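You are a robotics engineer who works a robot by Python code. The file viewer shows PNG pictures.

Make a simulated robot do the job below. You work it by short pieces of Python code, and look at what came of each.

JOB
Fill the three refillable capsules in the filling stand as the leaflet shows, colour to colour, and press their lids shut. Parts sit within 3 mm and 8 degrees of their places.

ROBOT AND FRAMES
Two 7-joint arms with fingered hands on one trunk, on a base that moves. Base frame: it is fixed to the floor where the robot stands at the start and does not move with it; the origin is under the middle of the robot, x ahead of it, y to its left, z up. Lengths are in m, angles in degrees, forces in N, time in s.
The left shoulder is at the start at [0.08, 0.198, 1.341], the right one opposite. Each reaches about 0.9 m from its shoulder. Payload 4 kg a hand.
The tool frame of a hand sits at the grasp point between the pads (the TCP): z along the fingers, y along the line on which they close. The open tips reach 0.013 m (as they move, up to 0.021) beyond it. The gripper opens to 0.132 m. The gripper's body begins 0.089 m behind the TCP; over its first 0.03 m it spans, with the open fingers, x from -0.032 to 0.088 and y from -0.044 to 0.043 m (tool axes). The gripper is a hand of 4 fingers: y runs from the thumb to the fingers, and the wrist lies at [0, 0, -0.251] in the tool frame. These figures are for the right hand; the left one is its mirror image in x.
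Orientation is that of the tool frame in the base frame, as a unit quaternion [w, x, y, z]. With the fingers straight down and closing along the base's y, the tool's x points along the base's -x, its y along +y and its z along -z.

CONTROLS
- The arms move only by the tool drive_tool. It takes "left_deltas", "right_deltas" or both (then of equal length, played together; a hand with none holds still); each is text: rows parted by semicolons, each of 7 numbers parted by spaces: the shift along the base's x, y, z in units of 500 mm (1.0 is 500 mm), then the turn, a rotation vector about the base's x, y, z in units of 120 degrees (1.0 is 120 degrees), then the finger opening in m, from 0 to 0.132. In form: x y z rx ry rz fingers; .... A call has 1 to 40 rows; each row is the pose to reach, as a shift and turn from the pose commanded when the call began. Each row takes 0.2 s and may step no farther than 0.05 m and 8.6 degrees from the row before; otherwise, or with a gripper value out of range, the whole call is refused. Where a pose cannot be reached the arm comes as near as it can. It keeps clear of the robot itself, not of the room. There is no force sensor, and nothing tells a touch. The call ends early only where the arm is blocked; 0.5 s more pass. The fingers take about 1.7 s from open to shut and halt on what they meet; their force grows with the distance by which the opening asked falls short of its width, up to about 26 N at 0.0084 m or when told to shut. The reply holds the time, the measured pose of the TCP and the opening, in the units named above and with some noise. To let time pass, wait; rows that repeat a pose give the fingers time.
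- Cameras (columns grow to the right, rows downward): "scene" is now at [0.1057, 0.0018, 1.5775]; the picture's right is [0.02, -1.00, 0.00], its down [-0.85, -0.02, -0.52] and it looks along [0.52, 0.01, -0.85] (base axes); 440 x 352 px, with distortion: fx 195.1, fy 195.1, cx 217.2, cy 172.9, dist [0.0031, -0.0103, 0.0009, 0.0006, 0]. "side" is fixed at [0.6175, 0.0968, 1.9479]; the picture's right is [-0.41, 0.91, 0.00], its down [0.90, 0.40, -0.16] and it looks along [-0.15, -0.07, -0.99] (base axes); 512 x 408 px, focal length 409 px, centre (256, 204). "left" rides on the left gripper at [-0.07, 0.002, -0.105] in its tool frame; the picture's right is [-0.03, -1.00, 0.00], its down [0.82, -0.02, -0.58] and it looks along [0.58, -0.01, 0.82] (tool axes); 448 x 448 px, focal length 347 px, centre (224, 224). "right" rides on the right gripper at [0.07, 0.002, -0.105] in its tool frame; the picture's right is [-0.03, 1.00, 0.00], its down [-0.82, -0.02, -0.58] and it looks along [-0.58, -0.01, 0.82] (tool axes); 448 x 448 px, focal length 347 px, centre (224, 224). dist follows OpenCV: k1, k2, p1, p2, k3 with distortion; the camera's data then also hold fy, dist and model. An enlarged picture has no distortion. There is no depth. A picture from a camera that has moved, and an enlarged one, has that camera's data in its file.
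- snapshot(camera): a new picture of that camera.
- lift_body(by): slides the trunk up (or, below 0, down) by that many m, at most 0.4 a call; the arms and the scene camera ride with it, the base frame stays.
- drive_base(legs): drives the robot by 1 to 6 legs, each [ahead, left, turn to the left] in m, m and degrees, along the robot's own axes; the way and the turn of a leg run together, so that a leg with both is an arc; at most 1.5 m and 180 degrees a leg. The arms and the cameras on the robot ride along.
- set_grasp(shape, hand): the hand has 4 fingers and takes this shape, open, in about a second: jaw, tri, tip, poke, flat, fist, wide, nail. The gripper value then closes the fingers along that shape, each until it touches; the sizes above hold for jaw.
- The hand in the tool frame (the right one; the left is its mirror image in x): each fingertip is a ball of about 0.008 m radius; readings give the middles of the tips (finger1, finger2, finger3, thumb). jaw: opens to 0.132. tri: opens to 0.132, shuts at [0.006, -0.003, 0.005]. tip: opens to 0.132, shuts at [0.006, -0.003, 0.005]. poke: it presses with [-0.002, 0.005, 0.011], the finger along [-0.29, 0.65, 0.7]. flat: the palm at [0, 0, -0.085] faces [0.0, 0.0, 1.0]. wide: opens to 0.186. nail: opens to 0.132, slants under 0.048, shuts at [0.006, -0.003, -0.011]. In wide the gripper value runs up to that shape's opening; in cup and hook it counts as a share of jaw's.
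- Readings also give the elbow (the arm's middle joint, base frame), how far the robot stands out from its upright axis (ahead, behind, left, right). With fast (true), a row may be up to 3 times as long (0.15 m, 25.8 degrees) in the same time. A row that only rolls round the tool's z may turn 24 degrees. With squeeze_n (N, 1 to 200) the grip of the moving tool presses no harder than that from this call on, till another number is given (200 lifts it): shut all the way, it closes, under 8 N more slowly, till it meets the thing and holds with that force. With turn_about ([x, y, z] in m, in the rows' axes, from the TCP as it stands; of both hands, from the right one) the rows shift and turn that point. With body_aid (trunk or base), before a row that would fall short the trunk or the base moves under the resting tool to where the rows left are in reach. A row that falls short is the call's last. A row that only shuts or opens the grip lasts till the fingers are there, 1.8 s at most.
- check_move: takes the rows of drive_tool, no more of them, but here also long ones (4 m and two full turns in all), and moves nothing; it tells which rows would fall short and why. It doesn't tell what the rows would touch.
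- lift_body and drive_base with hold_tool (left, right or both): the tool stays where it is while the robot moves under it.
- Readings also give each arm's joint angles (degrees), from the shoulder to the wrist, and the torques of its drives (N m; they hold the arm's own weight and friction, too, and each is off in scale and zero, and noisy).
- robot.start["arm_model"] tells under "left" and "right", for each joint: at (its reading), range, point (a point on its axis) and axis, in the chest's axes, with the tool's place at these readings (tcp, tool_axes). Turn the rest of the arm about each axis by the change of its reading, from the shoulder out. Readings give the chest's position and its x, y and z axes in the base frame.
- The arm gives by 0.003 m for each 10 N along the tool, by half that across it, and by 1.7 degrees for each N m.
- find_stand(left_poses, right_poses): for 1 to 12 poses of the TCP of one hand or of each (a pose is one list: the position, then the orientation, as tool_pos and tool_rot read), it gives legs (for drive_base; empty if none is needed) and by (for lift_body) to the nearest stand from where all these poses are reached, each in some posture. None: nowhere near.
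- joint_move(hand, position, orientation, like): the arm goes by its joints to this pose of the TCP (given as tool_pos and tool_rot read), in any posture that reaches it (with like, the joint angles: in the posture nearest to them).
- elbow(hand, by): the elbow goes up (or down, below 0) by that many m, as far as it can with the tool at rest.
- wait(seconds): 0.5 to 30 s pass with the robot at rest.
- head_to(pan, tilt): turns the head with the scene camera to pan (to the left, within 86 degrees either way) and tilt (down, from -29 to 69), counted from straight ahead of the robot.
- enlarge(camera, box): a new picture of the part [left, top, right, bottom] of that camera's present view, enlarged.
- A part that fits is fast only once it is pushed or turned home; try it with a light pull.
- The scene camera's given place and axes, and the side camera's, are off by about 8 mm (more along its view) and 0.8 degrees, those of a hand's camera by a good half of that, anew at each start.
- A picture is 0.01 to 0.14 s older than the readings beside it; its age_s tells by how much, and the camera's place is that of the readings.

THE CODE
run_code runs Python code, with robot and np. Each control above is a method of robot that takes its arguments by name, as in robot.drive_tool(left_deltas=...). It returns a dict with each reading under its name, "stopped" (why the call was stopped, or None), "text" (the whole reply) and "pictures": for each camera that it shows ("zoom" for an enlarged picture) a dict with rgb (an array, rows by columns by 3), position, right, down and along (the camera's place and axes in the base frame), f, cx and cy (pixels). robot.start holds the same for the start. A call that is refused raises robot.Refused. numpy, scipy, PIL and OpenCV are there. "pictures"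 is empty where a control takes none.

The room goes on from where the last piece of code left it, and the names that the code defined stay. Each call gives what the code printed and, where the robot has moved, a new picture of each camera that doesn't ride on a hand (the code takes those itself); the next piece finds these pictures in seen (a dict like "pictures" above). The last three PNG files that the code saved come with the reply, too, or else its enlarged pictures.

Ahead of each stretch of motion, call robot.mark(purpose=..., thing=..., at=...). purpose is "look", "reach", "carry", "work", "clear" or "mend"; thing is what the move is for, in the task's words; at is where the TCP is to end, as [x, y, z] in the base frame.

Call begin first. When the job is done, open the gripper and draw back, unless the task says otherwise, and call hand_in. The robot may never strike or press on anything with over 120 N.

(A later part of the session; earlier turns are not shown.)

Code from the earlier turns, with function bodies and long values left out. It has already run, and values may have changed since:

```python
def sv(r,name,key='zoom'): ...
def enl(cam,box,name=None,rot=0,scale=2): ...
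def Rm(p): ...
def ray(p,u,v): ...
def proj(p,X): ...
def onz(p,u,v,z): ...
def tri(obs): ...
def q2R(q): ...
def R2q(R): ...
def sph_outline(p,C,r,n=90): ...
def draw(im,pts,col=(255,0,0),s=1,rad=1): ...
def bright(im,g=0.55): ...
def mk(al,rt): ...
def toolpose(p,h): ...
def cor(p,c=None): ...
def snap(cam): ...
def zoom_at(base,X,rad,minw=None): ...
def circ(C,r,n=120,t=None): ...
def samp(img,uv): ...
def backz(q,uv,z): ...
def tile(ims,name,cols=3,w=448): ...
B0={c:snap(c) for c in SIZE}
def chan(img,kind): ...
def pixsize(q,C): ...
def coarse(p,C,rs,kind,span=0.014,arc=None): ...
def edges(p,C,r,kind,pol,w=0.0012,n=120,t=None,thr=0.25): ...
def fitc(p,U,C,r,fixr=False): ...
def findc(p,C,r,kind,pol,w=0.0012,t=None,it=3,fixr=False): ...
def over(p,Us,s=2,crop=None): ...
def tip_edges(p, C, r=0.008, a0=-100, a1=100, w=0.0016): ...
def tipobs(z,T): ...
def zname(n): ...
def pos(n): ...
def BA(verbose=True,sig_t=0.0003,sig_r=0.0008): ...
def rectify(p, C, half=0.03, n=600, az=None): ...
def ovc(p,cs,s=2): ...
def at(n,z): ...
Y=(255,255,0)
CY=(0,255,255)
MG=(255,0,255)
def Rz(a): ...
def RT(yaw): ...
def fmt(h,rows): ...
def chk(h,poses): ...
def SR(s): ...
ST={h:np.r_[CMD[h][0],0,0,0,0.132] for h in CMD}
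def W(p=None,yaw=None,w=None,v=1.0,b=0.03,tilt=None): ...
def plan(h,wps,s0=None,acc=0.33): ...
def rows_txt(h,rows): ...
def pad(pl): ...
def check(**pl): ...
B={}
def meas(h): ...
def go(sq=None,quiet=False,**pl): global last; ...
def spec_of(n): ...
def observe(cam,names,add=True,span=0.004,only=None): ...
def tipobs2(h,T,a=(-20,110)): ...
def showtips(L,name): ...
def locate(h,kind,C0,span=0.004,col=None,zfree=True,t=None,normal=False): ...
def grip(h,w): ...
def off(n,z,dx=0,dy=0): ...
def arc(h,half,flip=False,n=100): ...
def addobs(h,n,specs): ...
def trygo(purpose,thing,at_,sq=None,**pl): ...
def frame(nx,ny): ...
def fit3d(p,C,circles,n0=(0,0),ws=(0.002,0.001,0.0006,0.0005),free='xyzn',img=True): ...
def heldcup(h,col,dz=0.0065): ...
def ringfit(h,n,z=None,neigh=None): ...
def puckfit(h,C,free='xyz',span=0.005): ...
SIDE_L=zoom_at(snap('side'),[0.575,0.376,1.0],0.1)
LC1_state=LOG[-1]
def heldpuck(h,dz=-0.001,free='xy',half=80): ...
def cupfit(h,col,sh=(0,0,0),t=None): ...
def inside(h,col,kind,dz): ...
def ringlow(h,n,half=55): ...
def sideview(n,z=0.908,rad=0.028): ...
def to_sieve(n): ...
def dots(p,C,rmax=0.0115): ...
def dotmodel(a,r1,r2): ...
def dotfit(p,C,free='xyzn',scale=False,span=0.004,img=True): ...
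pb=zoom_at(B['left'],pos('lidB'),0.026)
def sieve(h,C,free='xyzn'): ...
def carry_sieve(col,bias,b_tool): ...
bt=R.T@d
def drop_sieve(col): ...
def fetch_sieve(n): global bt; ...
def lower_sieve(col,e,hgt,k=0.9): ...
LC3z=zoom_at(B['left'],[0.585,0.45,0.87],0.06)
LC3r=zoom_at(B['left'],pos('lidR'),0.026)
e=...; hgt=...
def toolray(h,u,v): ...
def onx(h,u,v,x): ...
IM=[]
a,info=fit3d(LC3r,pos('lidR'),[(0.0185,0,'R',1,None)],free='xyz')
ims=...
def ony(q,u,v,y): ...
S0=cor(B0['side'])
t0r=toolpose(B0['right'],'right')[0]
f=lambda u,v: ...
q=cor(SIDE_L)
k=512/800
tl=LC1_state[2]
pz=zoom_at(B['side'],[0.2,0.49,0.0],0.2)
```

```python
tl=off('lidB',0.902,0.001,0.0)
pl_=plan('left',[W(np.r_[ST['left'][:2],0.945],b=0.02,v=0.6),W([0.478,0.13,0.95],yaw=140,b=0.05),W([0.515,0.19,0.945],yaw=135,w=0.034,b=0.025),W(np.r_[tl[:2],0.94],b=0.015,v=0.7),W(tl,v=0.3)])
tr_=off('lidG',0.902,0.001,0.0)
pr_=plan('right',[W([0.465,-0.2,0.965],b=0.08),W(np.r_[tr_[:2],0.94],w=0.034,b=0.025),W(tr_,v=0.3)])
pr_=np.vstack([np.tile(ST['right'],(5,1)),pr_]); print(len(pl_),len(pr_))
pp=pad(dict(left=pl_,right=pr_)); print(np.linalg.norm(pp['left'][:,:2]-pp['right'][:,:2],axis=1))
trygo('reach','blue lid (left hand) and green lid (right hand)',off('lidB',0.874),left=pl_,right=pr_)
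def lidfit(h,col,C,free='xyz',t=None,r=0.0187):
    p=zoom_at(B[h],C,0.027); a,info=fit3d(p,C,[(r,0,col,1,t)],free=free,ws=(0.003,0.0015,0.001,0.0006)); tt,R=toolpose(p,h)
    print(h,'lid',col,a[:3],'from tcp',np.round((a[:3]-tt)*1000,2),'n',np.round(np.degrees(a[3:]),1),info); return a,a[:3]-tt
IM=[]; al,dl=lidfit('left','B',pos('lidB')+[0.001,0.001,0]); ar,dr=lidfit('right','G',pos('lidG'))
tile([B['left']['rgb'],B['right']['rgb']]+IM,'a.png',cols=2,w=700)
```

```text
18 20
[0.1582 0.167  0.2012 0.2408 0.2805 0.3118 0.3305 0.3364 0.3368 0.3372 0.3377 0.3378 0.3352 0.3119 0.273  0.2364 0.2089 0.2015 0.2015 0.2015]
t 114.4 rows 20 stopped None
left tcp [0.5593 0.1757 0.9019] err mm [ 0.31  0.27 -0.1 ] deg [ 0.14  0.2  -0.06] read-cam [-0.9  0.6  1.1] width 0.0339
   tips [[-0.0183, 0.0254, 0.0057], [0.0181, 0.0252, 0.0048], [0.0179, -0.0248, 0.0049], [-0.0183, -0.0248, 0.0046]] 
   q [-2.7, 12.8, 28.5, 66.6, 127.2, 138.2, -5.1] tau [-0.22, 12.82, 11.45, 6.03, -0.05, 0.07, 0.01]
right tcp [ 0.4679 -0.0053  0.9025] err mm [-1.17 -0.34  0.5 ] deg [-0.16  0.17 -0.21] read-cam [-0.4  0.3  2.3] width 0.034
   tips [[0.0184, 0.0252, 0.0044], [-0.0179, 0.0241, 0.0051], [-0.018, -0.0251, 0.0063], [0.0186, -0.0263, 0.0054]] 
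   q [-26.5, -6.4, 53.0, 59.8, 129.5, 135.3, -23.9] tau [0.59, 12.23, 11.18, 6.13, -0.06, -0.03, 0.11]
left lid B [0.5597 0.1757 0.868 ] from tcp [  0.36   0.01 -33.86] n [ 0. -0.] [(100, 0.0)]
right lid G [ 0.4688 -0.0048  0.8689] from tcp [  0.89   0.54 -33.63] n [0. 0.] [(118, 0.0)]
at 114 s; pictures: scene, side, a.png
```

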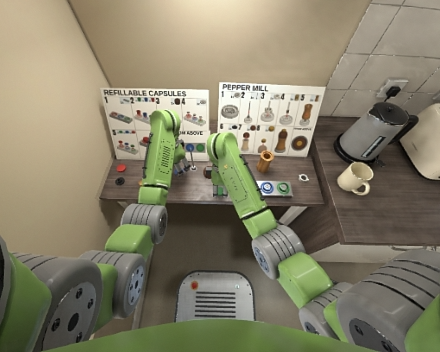

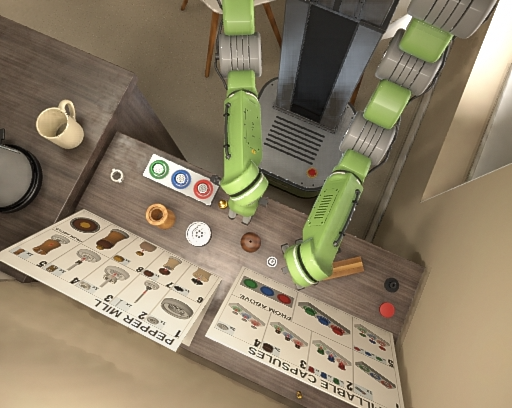

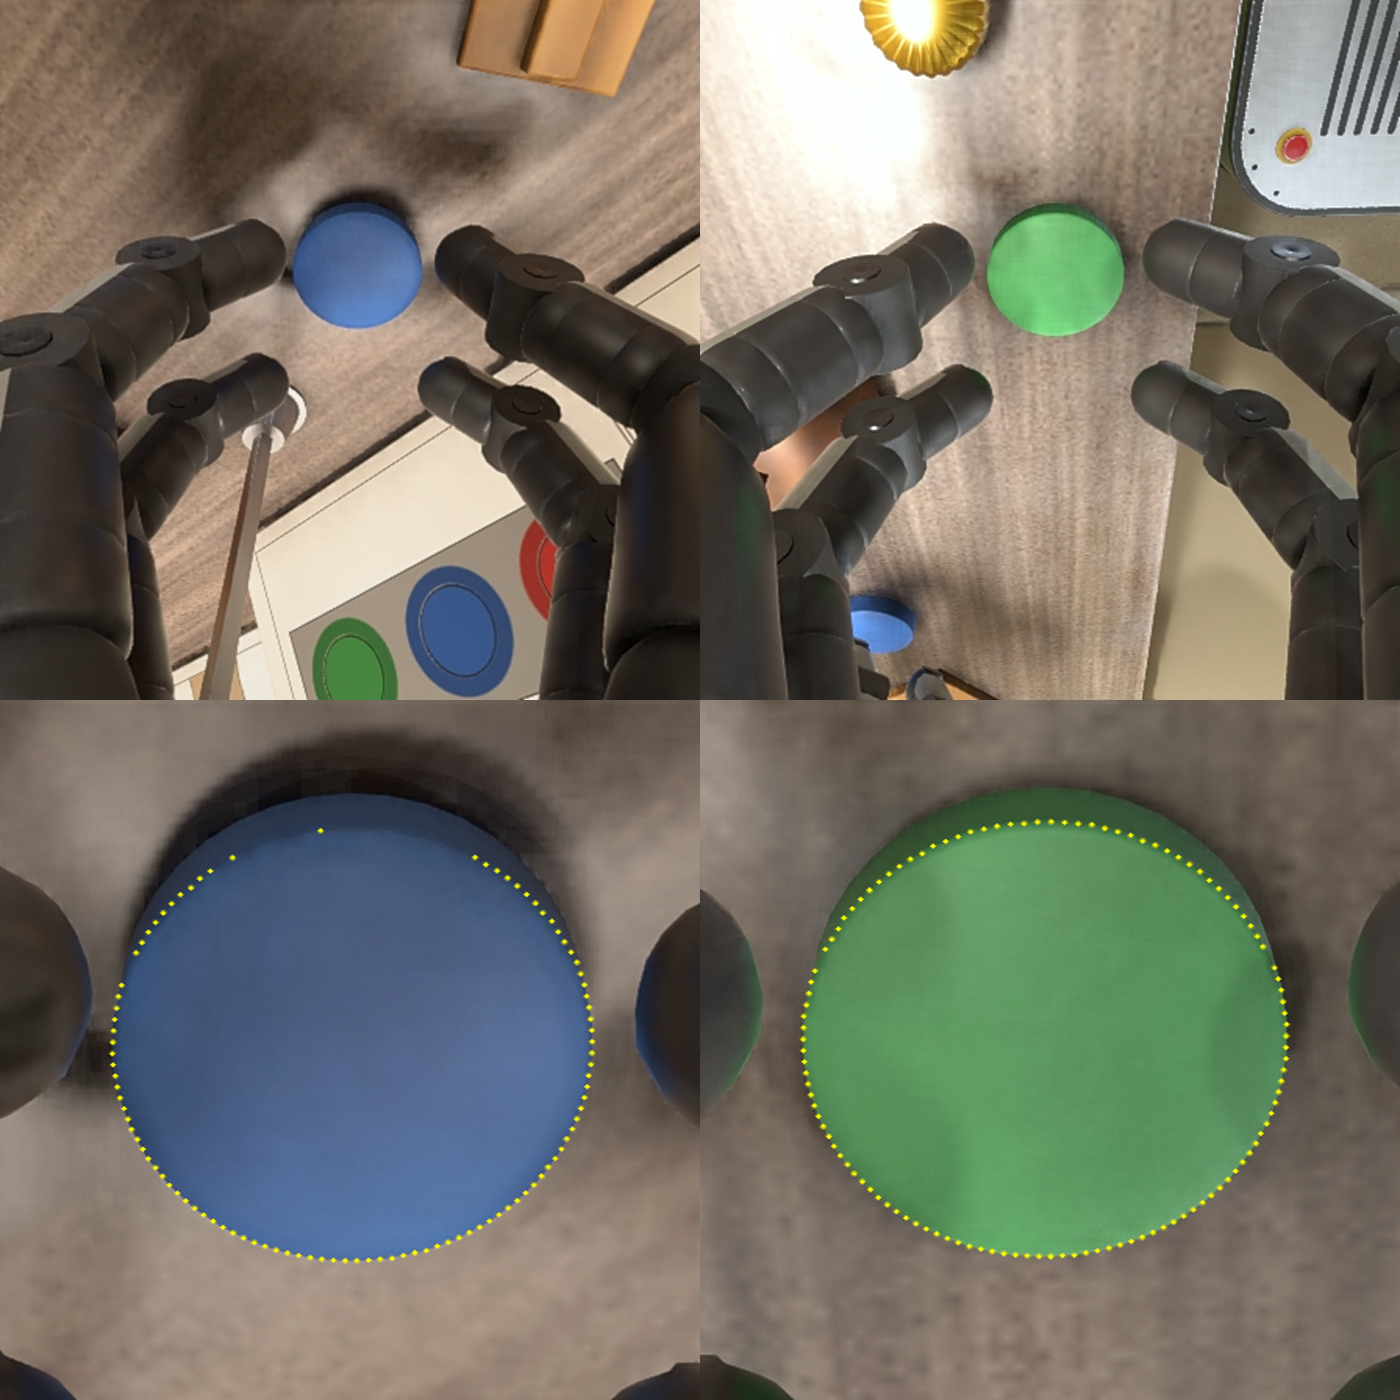

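```python
tg=ST['right'][:3]+dr+[0,0,0.003]; print(tg)
trygo('reach','green lid',tg,right=plan('right',[W(tg+[0,0,0.005],v=0.3,b=0.002),W(tg,v=0.1)]))
IM=[]; ar,dr=lidfit('right','G',ar[:3])
tile([B['right']['rgb']]+IM,'a.png',cols=2,w=700)
```

```text
[ 0.47   -0.0044  0.8714]
t 115.6 rows 4 stopped None
right tcp [ 0.4704 -0.0032  0.8726] err mm [0.49 1.27 1.27] deg [-0.13  0.04 -0.22] read-cam [-1.5 -1.6  2.1] width 0.0341
   tips [[0.0184, 0.0252, 0.0044], [-0.0179, 0.0241, 0.0051], [-0.0183, -0.0258, 0.0055], [0.0186, -0.0263, 0.0054]] 
   q [-26.4, -4.6, 47.2, 60.1, 133.8, 128.7, -19.5] tau [0.01, 10.0, 9.4, 5.35, 0.31, 0.14, 0.11]
right lid G [ 0.4692 -0.0032  0.8681] from tcp [-1.23 -0.06 -4.54] n [-0. -0.] [(120, -0.0)]
at 116 s; pictures: scene, side, a.png
```

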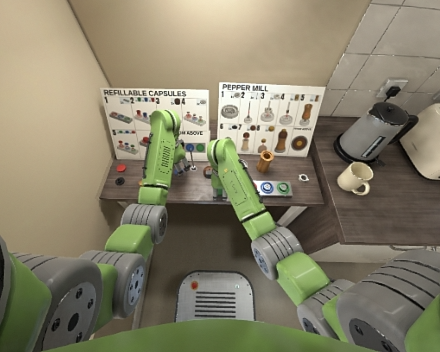

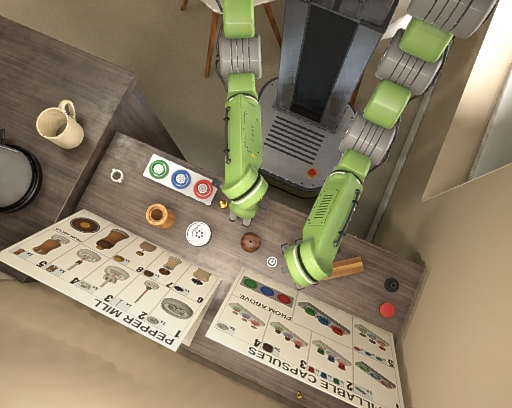

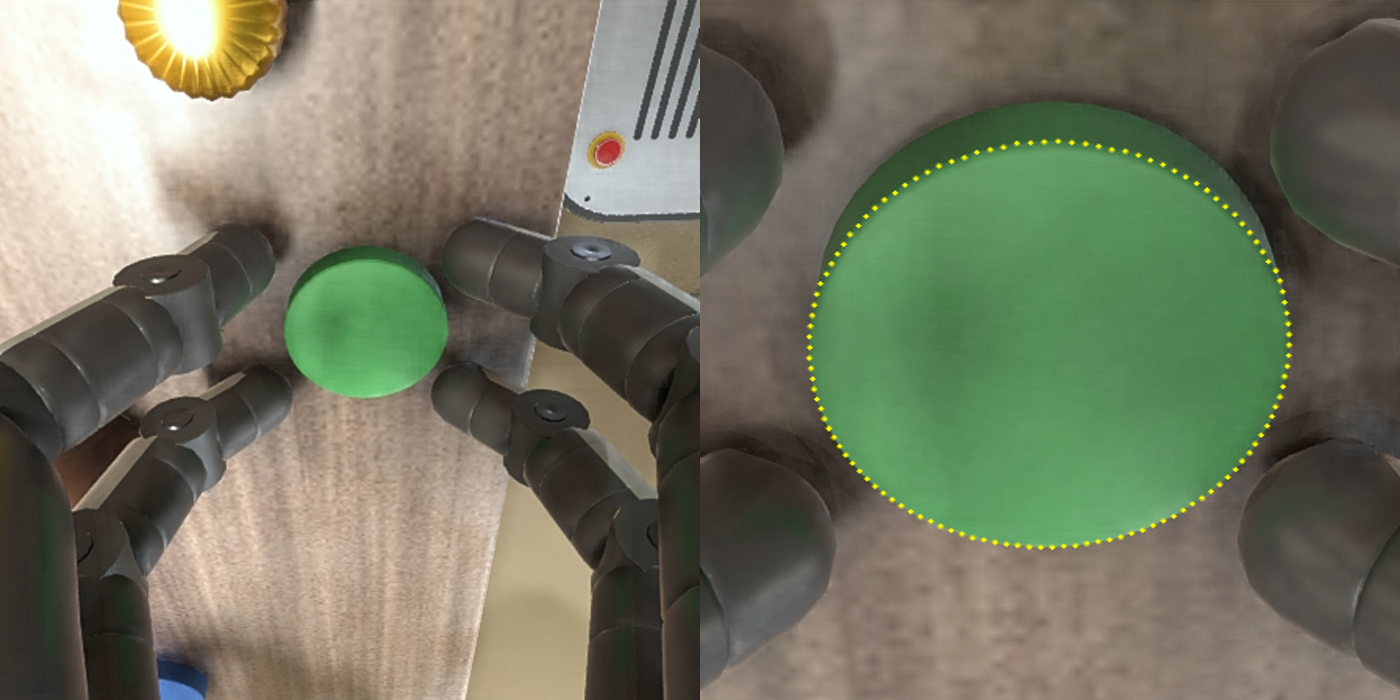

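```python
go(sq=6,right=grip('right',0))
IM=[]; t,R=toolpose(B['right'],'right'); ar,dr=lidfit('right','G',t+[0,0,-0.0045],free='xyzn'); ims=[B['right']['rgb']]
tile(ims+IM,'a.png',cols=2,w=700)
```

```text
t 116.7 rows 1 stopped None
right tcp [ 0.4707 -0.0027  0.8731] err mm [0.78 1.7  1.68] deg [-0.12 -0.03 -0.19] read-cam [-1.5 -1.7  1.9] width 0.0155
   tips [[0.0176, 0.0197, 0.0049], [-0.0185, 0.0199, 0.0066], [-0.0186, -0.016, 0.0056], [0.0196, -0.0145, 0.0047]] 
   q [-26.5, -4.6, 47.2, 60.2, 133.8, 128.7, -19.5] tau [0.7, 9.48, 8.9, 4.96, 0.16, 0.2, 0.11]
right lid G [ 0.4686 -0.0029  0.8682] from tcp [-2.12 -0.15 -4.84] n [-0.6  0.3] [(89, -0.01)]
at 117 s; pictures: scene, side, a.png
```

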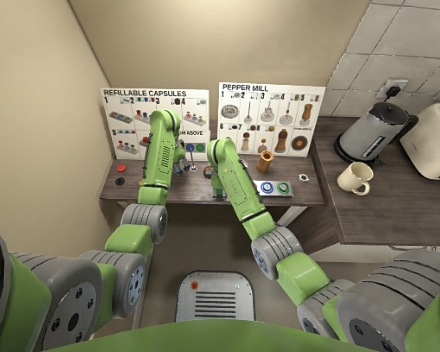

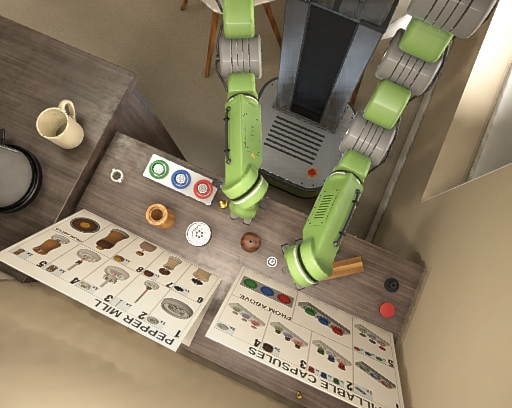

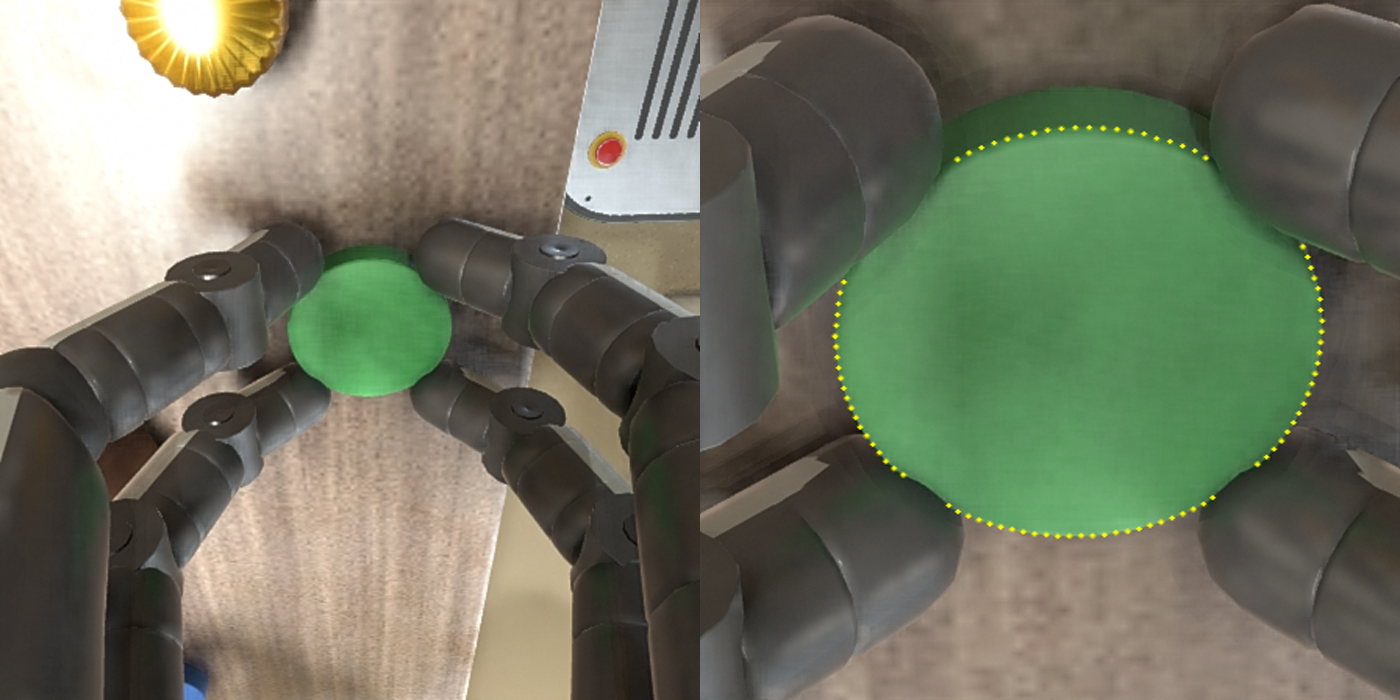

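```python
tg=ST['right'][:3]+[0,0,0.016]
trygo('carry','green lid',off('ringG',0.913),right=plan('right',[W(tg,v=0.15)]))
IM=[]; t,R=toolpose(B['right'],'right'); ar,dr=lidfit('right','G',t+dr,free='xyzn'); ims=[B['right']['rgb']]
B['left']=snap('left'); B['scene']=snap('scene')
ims+=[bright(zoom_at(B['scene'],ar[:3],0.03)['rgb'],0.7)]
tile(ims+IM,'a.png',cols=3,w=600)
```

```text
t 117.6 rows 3 stopped None
right tcp [ 0.4692 -0.0033  0.8864] err mm [-0.79  1.09 -1.  ] deg [-0.18  0.18 -0.2 ] read-cam [-0.1 -1.1  2.2] width 0.0147
   tips [[0.0179, 0.0169, 0.0049], [-0.0184, 0.0171, 0.0049], [-0.018, -0.0145, 0.0055], [0.0185, -0.0145, 0.0051]] 
   q [-26.4, -5.2, 49.8, 60.0, 131.7, 132.1, -21.8] tau [0.73, 12.6, 11.03, 5.98, -0.09, 0.01, 0.12]
right lid G [ 0.4676 -0.0035  0.8822] from tcp [-1.59 -0.2  -4.19] n [ 0.1 -0.4] [(75, -0.0)]
at 118 s; pictures: scene, side, a.png
```

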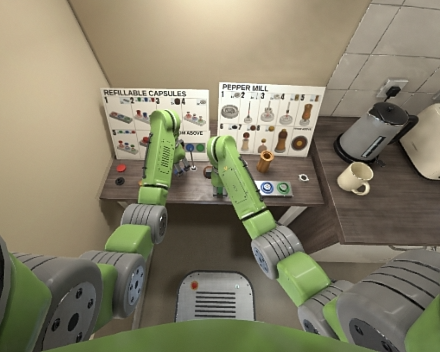

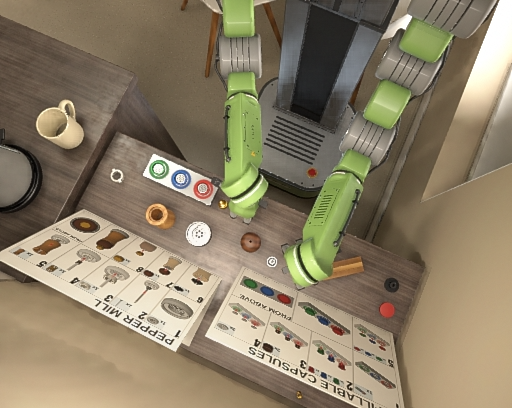

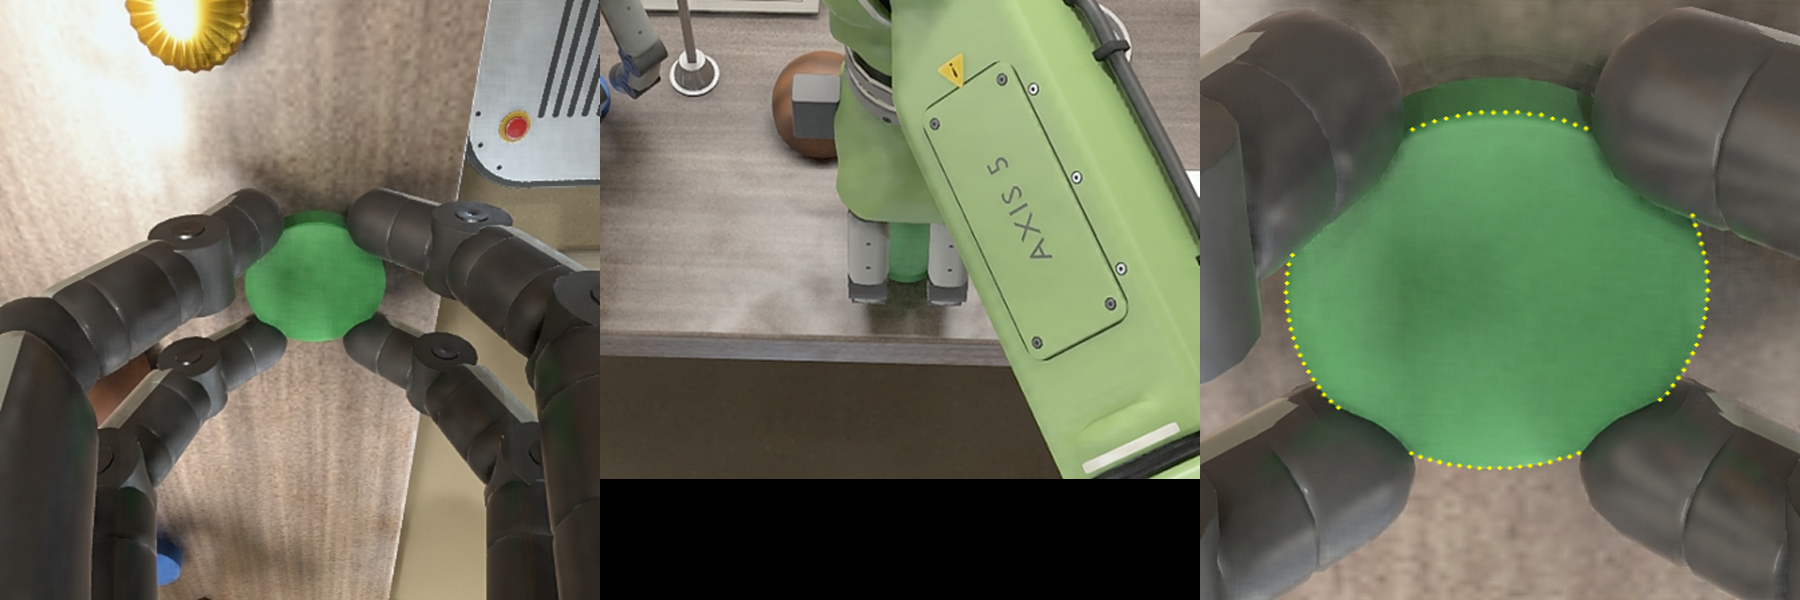

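```python
tg=off('ringG',0.9178,0.0010+0.0016,0.0001)
p=plan('right',[W(np.r_[ST['right'][:2],0.94],b=0.03,v=0.6),W(np.r_[tg[:2],0.94],b=0.018),W(tg,v=0.2)])
trygo('carry','green lid',off('ringG',0.913),right=p)
IM=[]; t,R=toolpose(B['right'],'right'); ar,dr=lidfit('right','G',t+dr,free='xyzn'); Xg=ringfit('right','ringG'); Xb=cupfit('right','B',Xg-pos('ringG'))
print('ring-lid',(Xg-ar[:3])*1000)
z=zoom_at(B['right'],t+[0,0,-0.012],0.032)
tile([B['right']['rgb'],bright(z['rgb'],0.8)]+IM,'a.png',cols=3,w=600)
```

```text
t 120.6 rows 12 stopped None
right tcp [ 0.4801 -0.2649  0.9189] err mm [-1.33 -2.32  1.15] deg [-0.12  0.27 -0.2 ] read-cam [ 0.9 -0.1  2.1] width 0.0148
   tips [[0.0179, 0.0169, 0.0049], [-0.0184, 0.0171, 0.0049], [-0.018, -0.0145, 0.0055], [0.0185, -0.0145, 0.0051]] 
   q [9.6, -16.5, 65.3, 58.5, 128.1, 137.1, -61.3] tau [0.53, 9.81, 11.54, 6.61, -0.06, -0.07, 0.15]
right lid G [ 0.4787 -0.2648  0.9144] from tcp [-1.4   0.12 -4.56] n [ 1.  -0.6] [(70, 0.0)]
right ringG [ 0.4791 -0.2636  0.8866] vs map [ 0.31 -0.87  0.06] [(65, 0.0), (40, -0.01)]
right cup B [ 0.4796 -0.197   0.9015] vs map [ 0.72 -0.06  0.26] [(117, -0.01), (103, 0.04)]
ring-lid [  0.4435   1.2366 -27.793 ]
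at 121 s; pictures: scene, side, a.png
```

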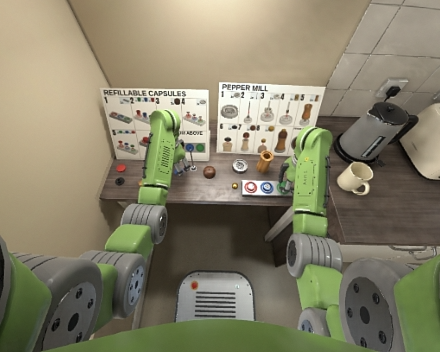

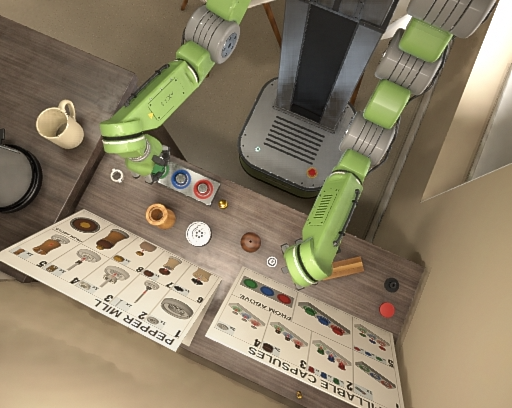

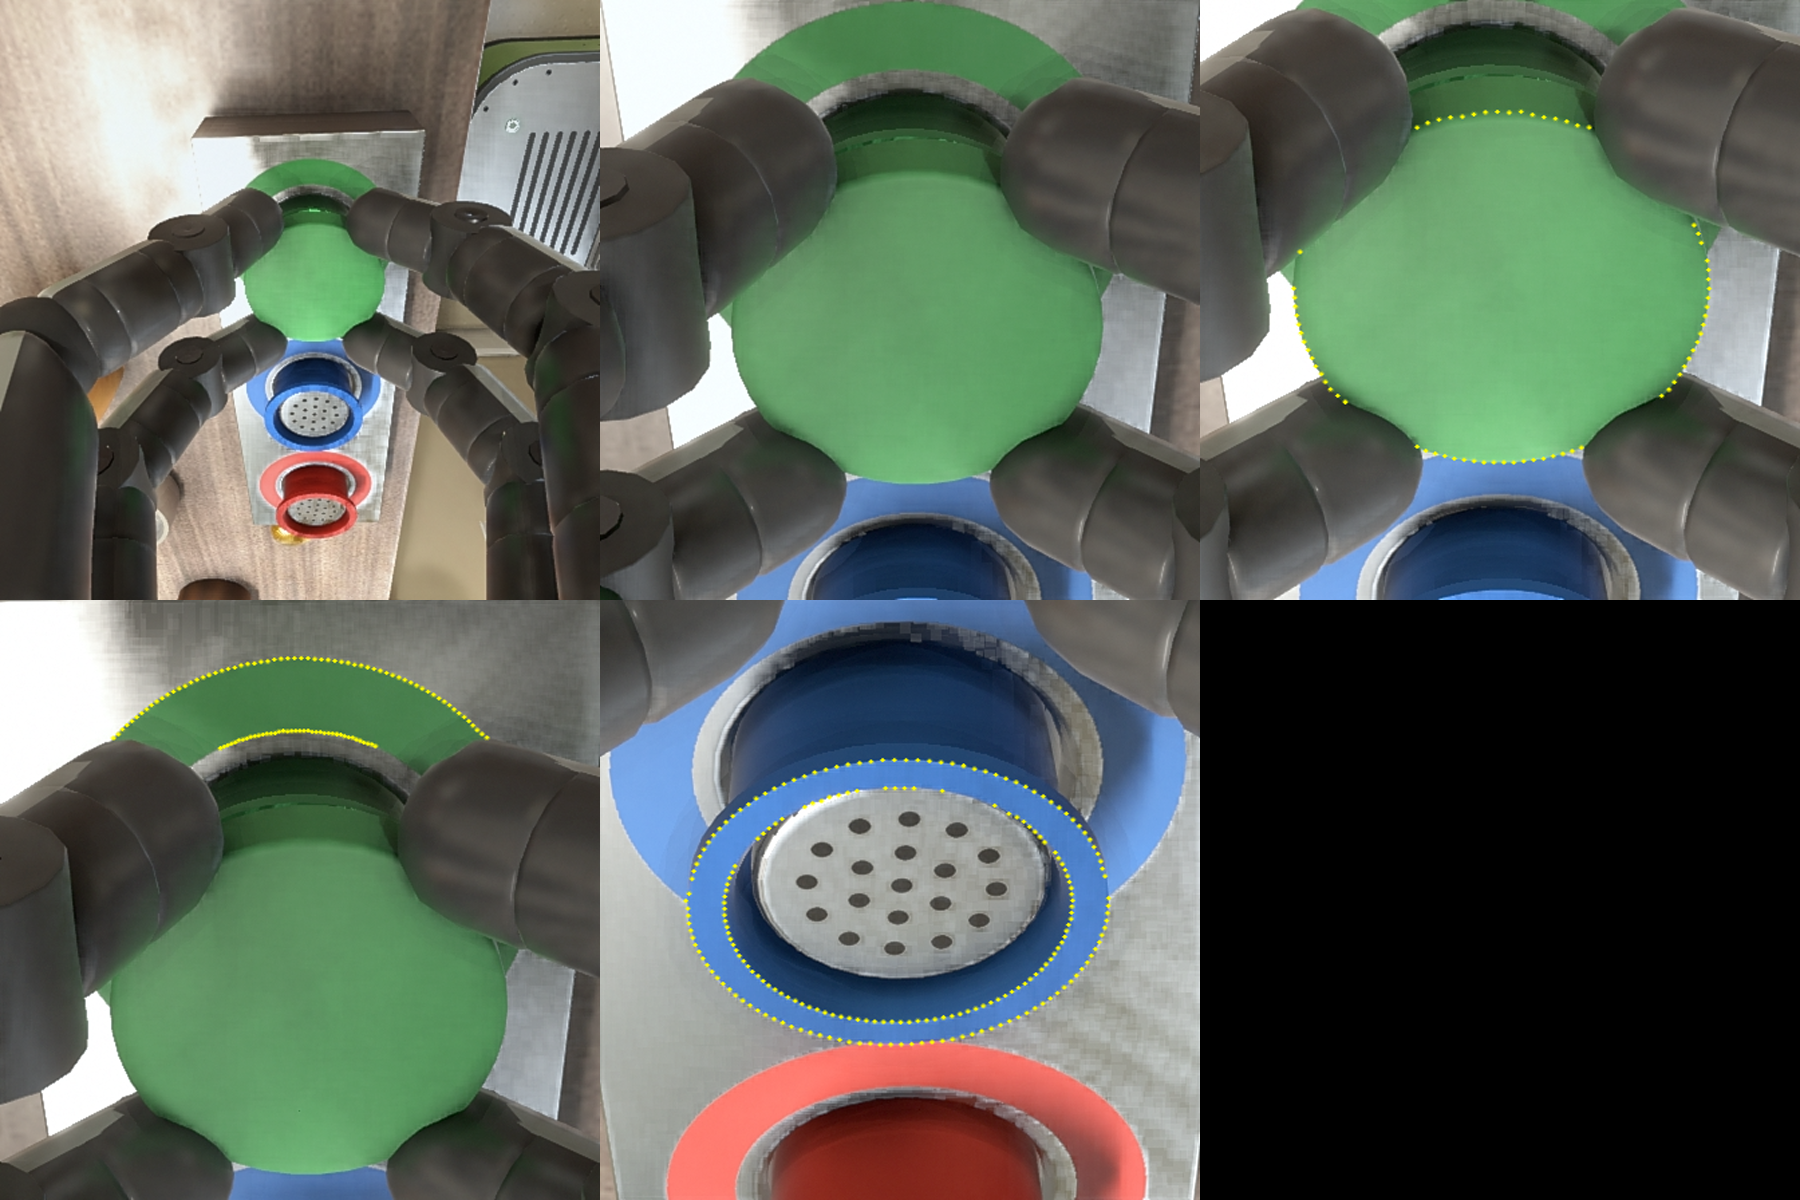

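```python
tg=ST['right'][:3]+[0.0003,0.0011,-0.0035]
trygo('carry','green lid',tg,right=plan('right',[W(tg,v=0.06)]))
IM=[]; t,R=toolpose(B['right'],'right'); ar,dr=lidfit('right','G',t+dr,free='xyzn'); Xg=ringlow('right','ringG',half=42); Xb=cupfit('right','B',Xg-pos('ringG')); Xr=cupfit('right','R',Xg-pos('ringG'))
print('ring-lid',(Xg-ar[:3])*1000,(Xb-pos('ringB')+pos('ringG')-ar[:3])*1000,(Xr-pos('ringR')+pos('ringG')-ar[:3])*1000)
z=zoom_at(B['right'],t+[0,0,-0.012],0.032)
tile([bright(z['rgb'],0.8)]+IM,'a.png',cols=3,w=500)
```

```text
t 121.5 rows 2 stopped None
right tcp [ 0.4808 -0.2632  0.9164] err mm [-0.91 -1.7   2.07] deg [-0.1   0.21 -0.2 ] read-cam [ 0.8 -0.3  1. ] width 0.0144
   tips [[0.0179, 0.0169, 0.0049], [-0.0184, 0.0171, 0.0049], [-0.018, -0.0145, 0.0055], [0.0185, -0.0145, 0.0051]] 
   q [9.3, -16.4, 64.7, 58.8, 128.5, 136.5, -60.6] tau [0.98, 10.13, 11.45, 6.67, -0.05, -0.01, 0.12]
right lid G [ 0.4794 -0.2631  0.912 ] from tcp [-1.46  0.1  -4.36] n [ 0.3 -0.5] [(73, -0.01)]
right ringG [ 0.4796 -0.2632  0.8864] vs map [ 0.76 -0.53 -0.18] [(100, 0.01)]
right cup B [ 0.4801 -0.1969  0.9019] vs map [1.21 0.06 0.75] [(115, -0.0), (102, 0.04)]
right cup R [ 0.4799 -0.1312  0.9017] vs map [ 0.9  -0.11  0.54] [(112, 0.0), (91, -0.0)]
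ring-lid [  0.2309  -0.1343 -25.649 ] [  0.6878   0.4535 -10.057 ] [  0.3719   0.2896 -10.262 ]
at 121 s; pictures: scene, side, a.png
```

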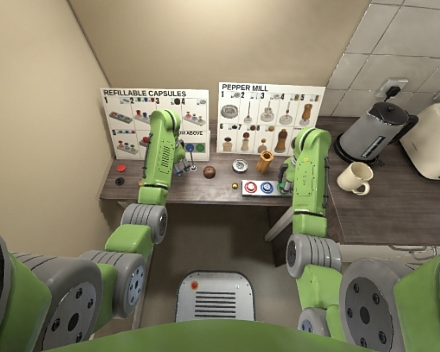

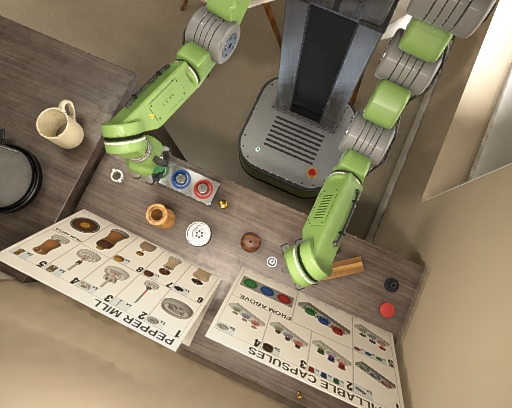

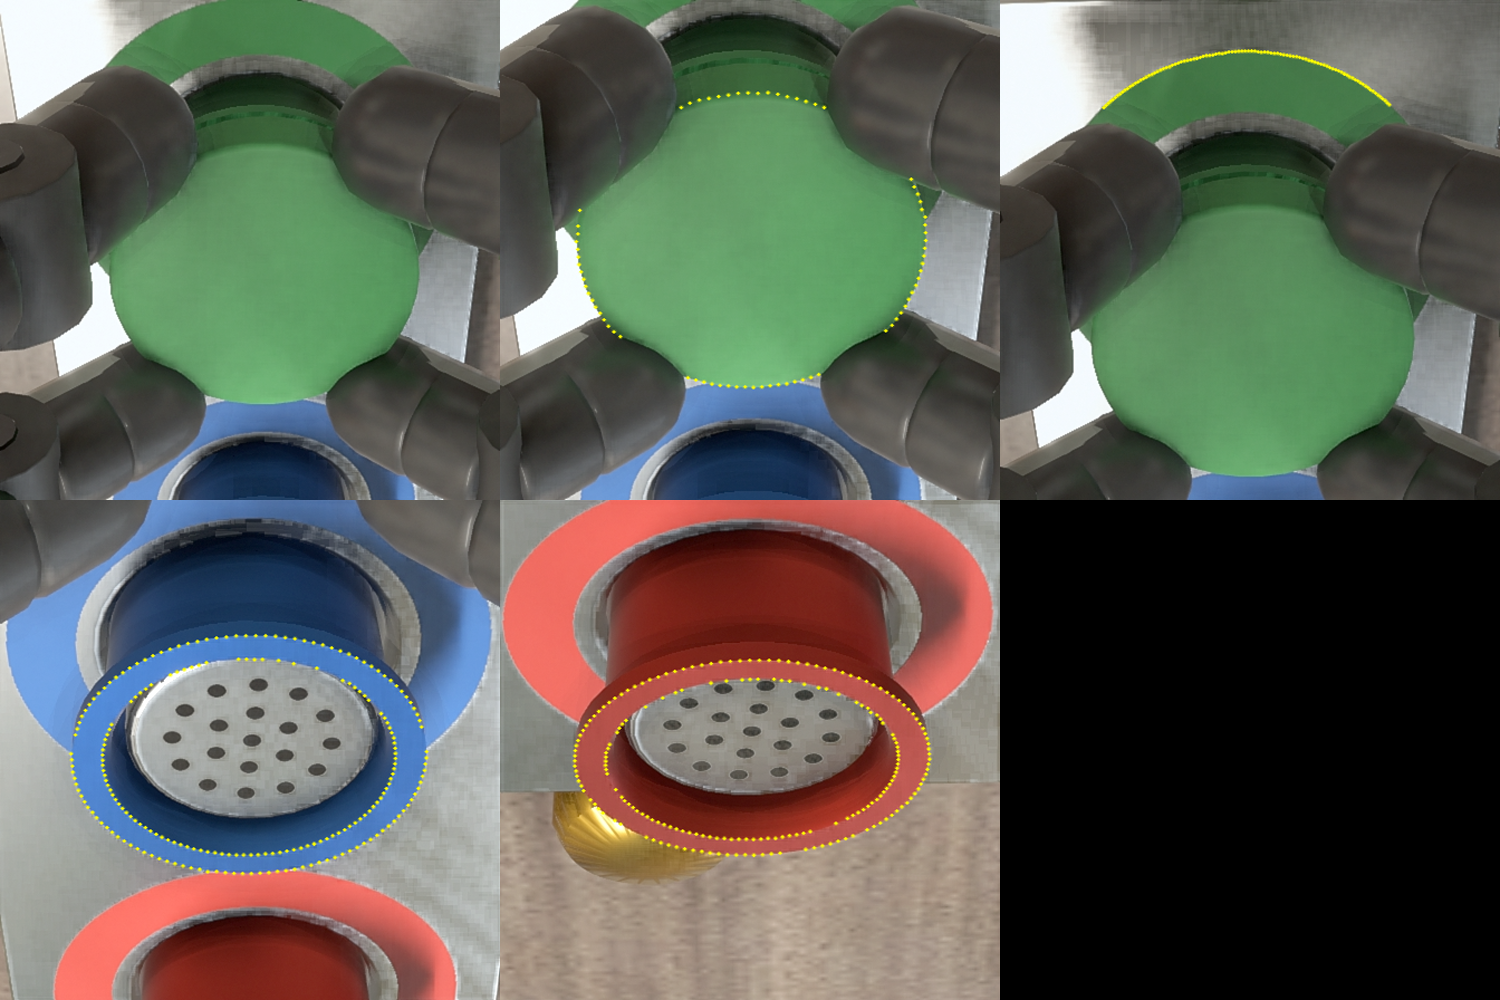

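```python
tg=ST['right'][:3]+[0.0001,0.0,-0.0052]
trygo('carry','green lid',tg,right=plan('right',[W(tg,v=0.06)]))
IM=[]; t,R=toolpose(B['right'],'right'); ar,dr=lidfit('right','G',t+dr,free='xyzn'); Xg=ringlow('right','ringG',half=38); Xb=cupfit('right','B',Xg-pos('ringG')); Xr=cupfit('right','R',Xg-pos('ringG'))
print('ring-lid',(Xg-ar[:3])*1000,(Xb-pos('ringB')+pos('ringG')-ar[:3])*1000,(Xr-pos('ringR')+pos('ringG')-ar[:3])*1000)
z=zoom_at(B['right'],t+[0,0,-0.012],0.032)
tile([bright(z['rgb'],0.8)]+IM,'a.png',cols=3,w=500)
```

```text
t 122.5 rows 3 stopped None
right tcp [ 0.4806 -0.2626  0.9126] err mm [-1.22 -1.07  3.48] deg [-0.09  0.12 -0.15] read-cam [ 1.2 -0.9  2. ] width 0.0137
   tips [[0.0179, 0.0169, 0.0049], [-0.0184, 0.0171, 0.0049], [-0.018, -0.0145, 0.0055], [0.0199, -0.0138, 0.006]] 
   q [9.4, -16.0, 63.6, 58.9, 129.2, 135.5, -60.0] tau [0.65, 9.19, 9.73, 4.87, -0.24, 0.01, 0.11]
right lid G [ 0.4792 -0.2624  0.9085] from tcp [-1.4   0.16 -4.06] n [ 0.5 -0.6] [(73, -0.0)]
right ringG [ 0.4789 -0.2625  0.8864] vs map [ 0.1   0.17 -0.09] [(100, 0.0)]
right cup B [ 0.4794 -0.1963  0.9022] vs map [0.47 0.67 1.04] [(116, -0.0), (102, 0.0)]
right cup R [ 0.479  -0.1292  0.8991] vs map [ 0.06  1.99 -2.07] [(57, 0.03), (51, 0.04)]
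ring-lid [ -0.2871  -0.1132 -22.0829] [ 0.0813  0.3874 -6.2868] [-0.3222  1.7029 -9.3923]
at 123 s; pictures: scene, side, a.png
```

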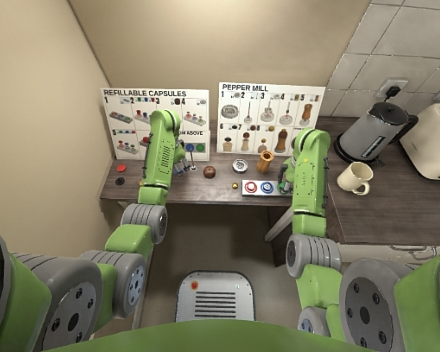

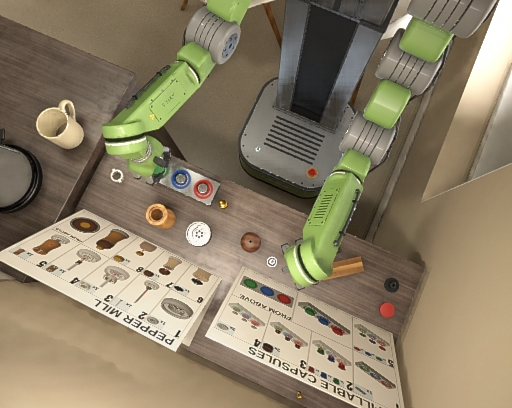

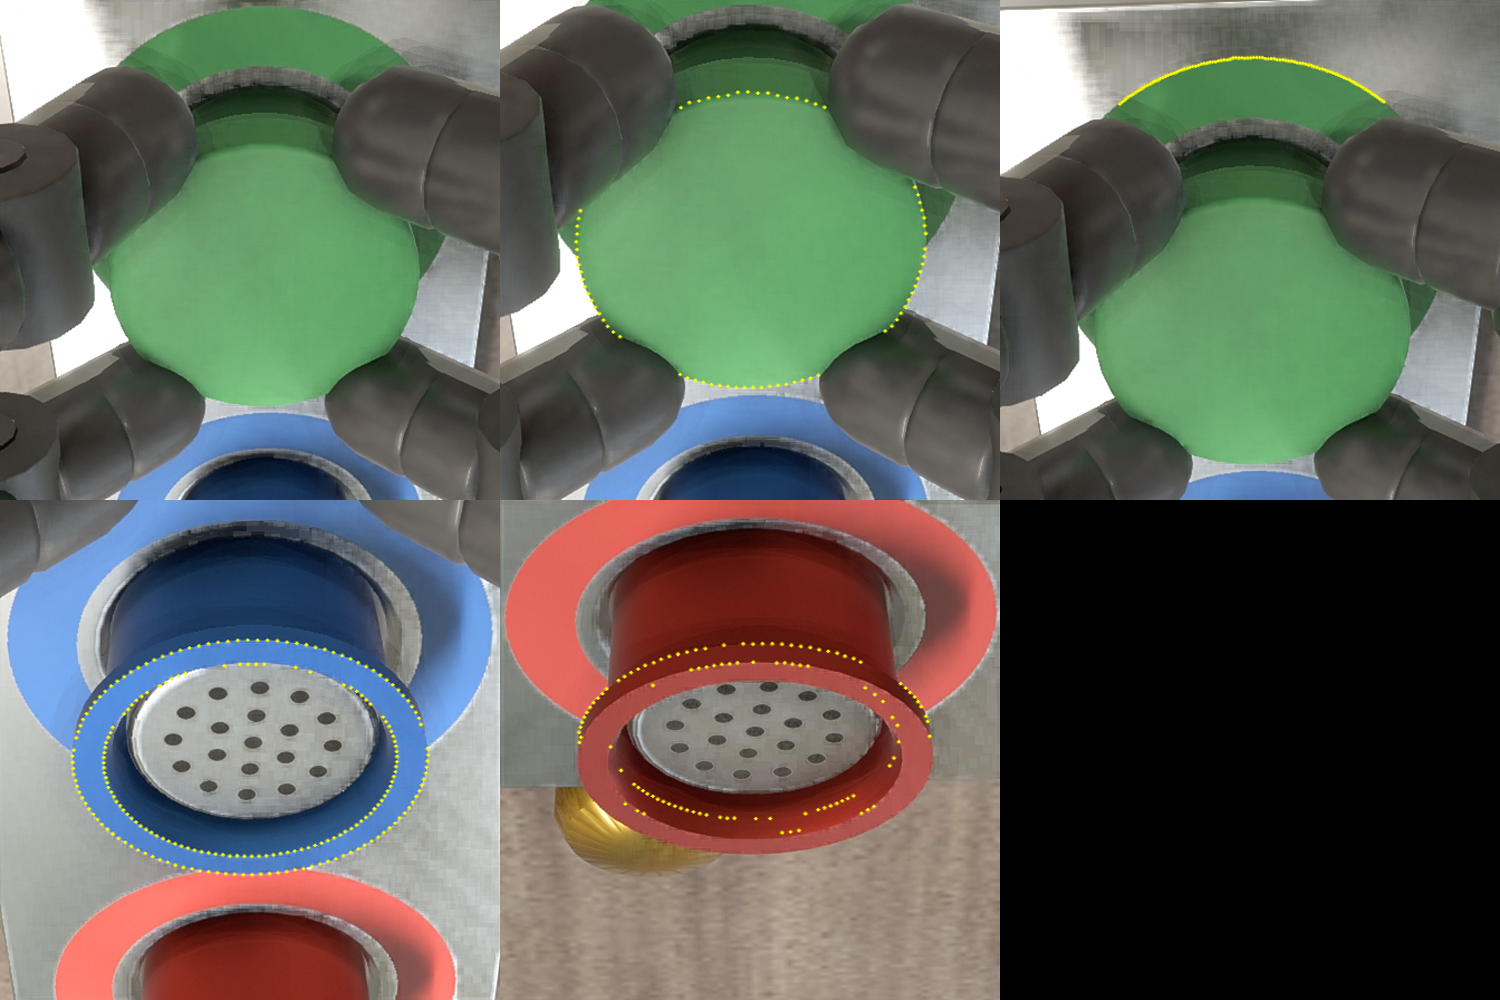

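```python
robot.mark(purpose='clear',thing='green lid',at=ST['right'][:3].tolist())
tg=ST['right'][:3]+[0,0,0.0025]
go(right=plan('right',[W(tg,w=0.034,v=1.0)]))
def lidstate(h,col,C,half=50):
    a,d=lidfit(h,col,C,free='xyzn'); Xg=ringfit(h,'ring'+col); print('   lid edge from ring mm',np.round((a[:3]-Xg)*1000,2)); return a,d,Xg
IM=[]; a,dr,Xg=lidstate('right','G',ar[:3])
z=zoom_at(B['right'],a[:3]+[0,-0.018,-0.008],0.014)
tile([B['right']['rgb'],bright(z['rgb'],0.7)]+IM,'a.png',cols=2,w=700)
```

```text
t 124.7 rows 5 stopped None
right tcp [ 0.4809 -0.2629  0.9122] err mm [-0.93 -1.35  0.63] deg [-0.13  0.31 -0.1 ] read-cam [ 1.2 -0.2  2.6] width 0.0354
   tips [[0.0181, 0.0249, 0.005], [-0.0177, 0.0258, 0.0047], [-0.0179, -0.0245, 0.0049], [0.0188, -0.0247, 0.0049]] 
   q [9.3, -16.0, 63.8, 58.8, 129.1, 135.8, -60.0] tau [0.55, 10.49, 11.2, 6.07, -0.04, -0.06, 0.09]
right lid G [ 0.4793 -0.2629  0.908 ] from tcp [-1.66 -0.08 -4.27] n [ 0.4 -0.4] [(116, -0.0)]
right ringG [ 0.4789 -0.2634  0.8864] vs map [ 0.07 -0.67 -0.11] [(79, -0.0), (40, 0.01)]
   lid edge from ring mm [ 0.34  0.44 21.53]
at 125 s; pictures: scene, side, a.png
```

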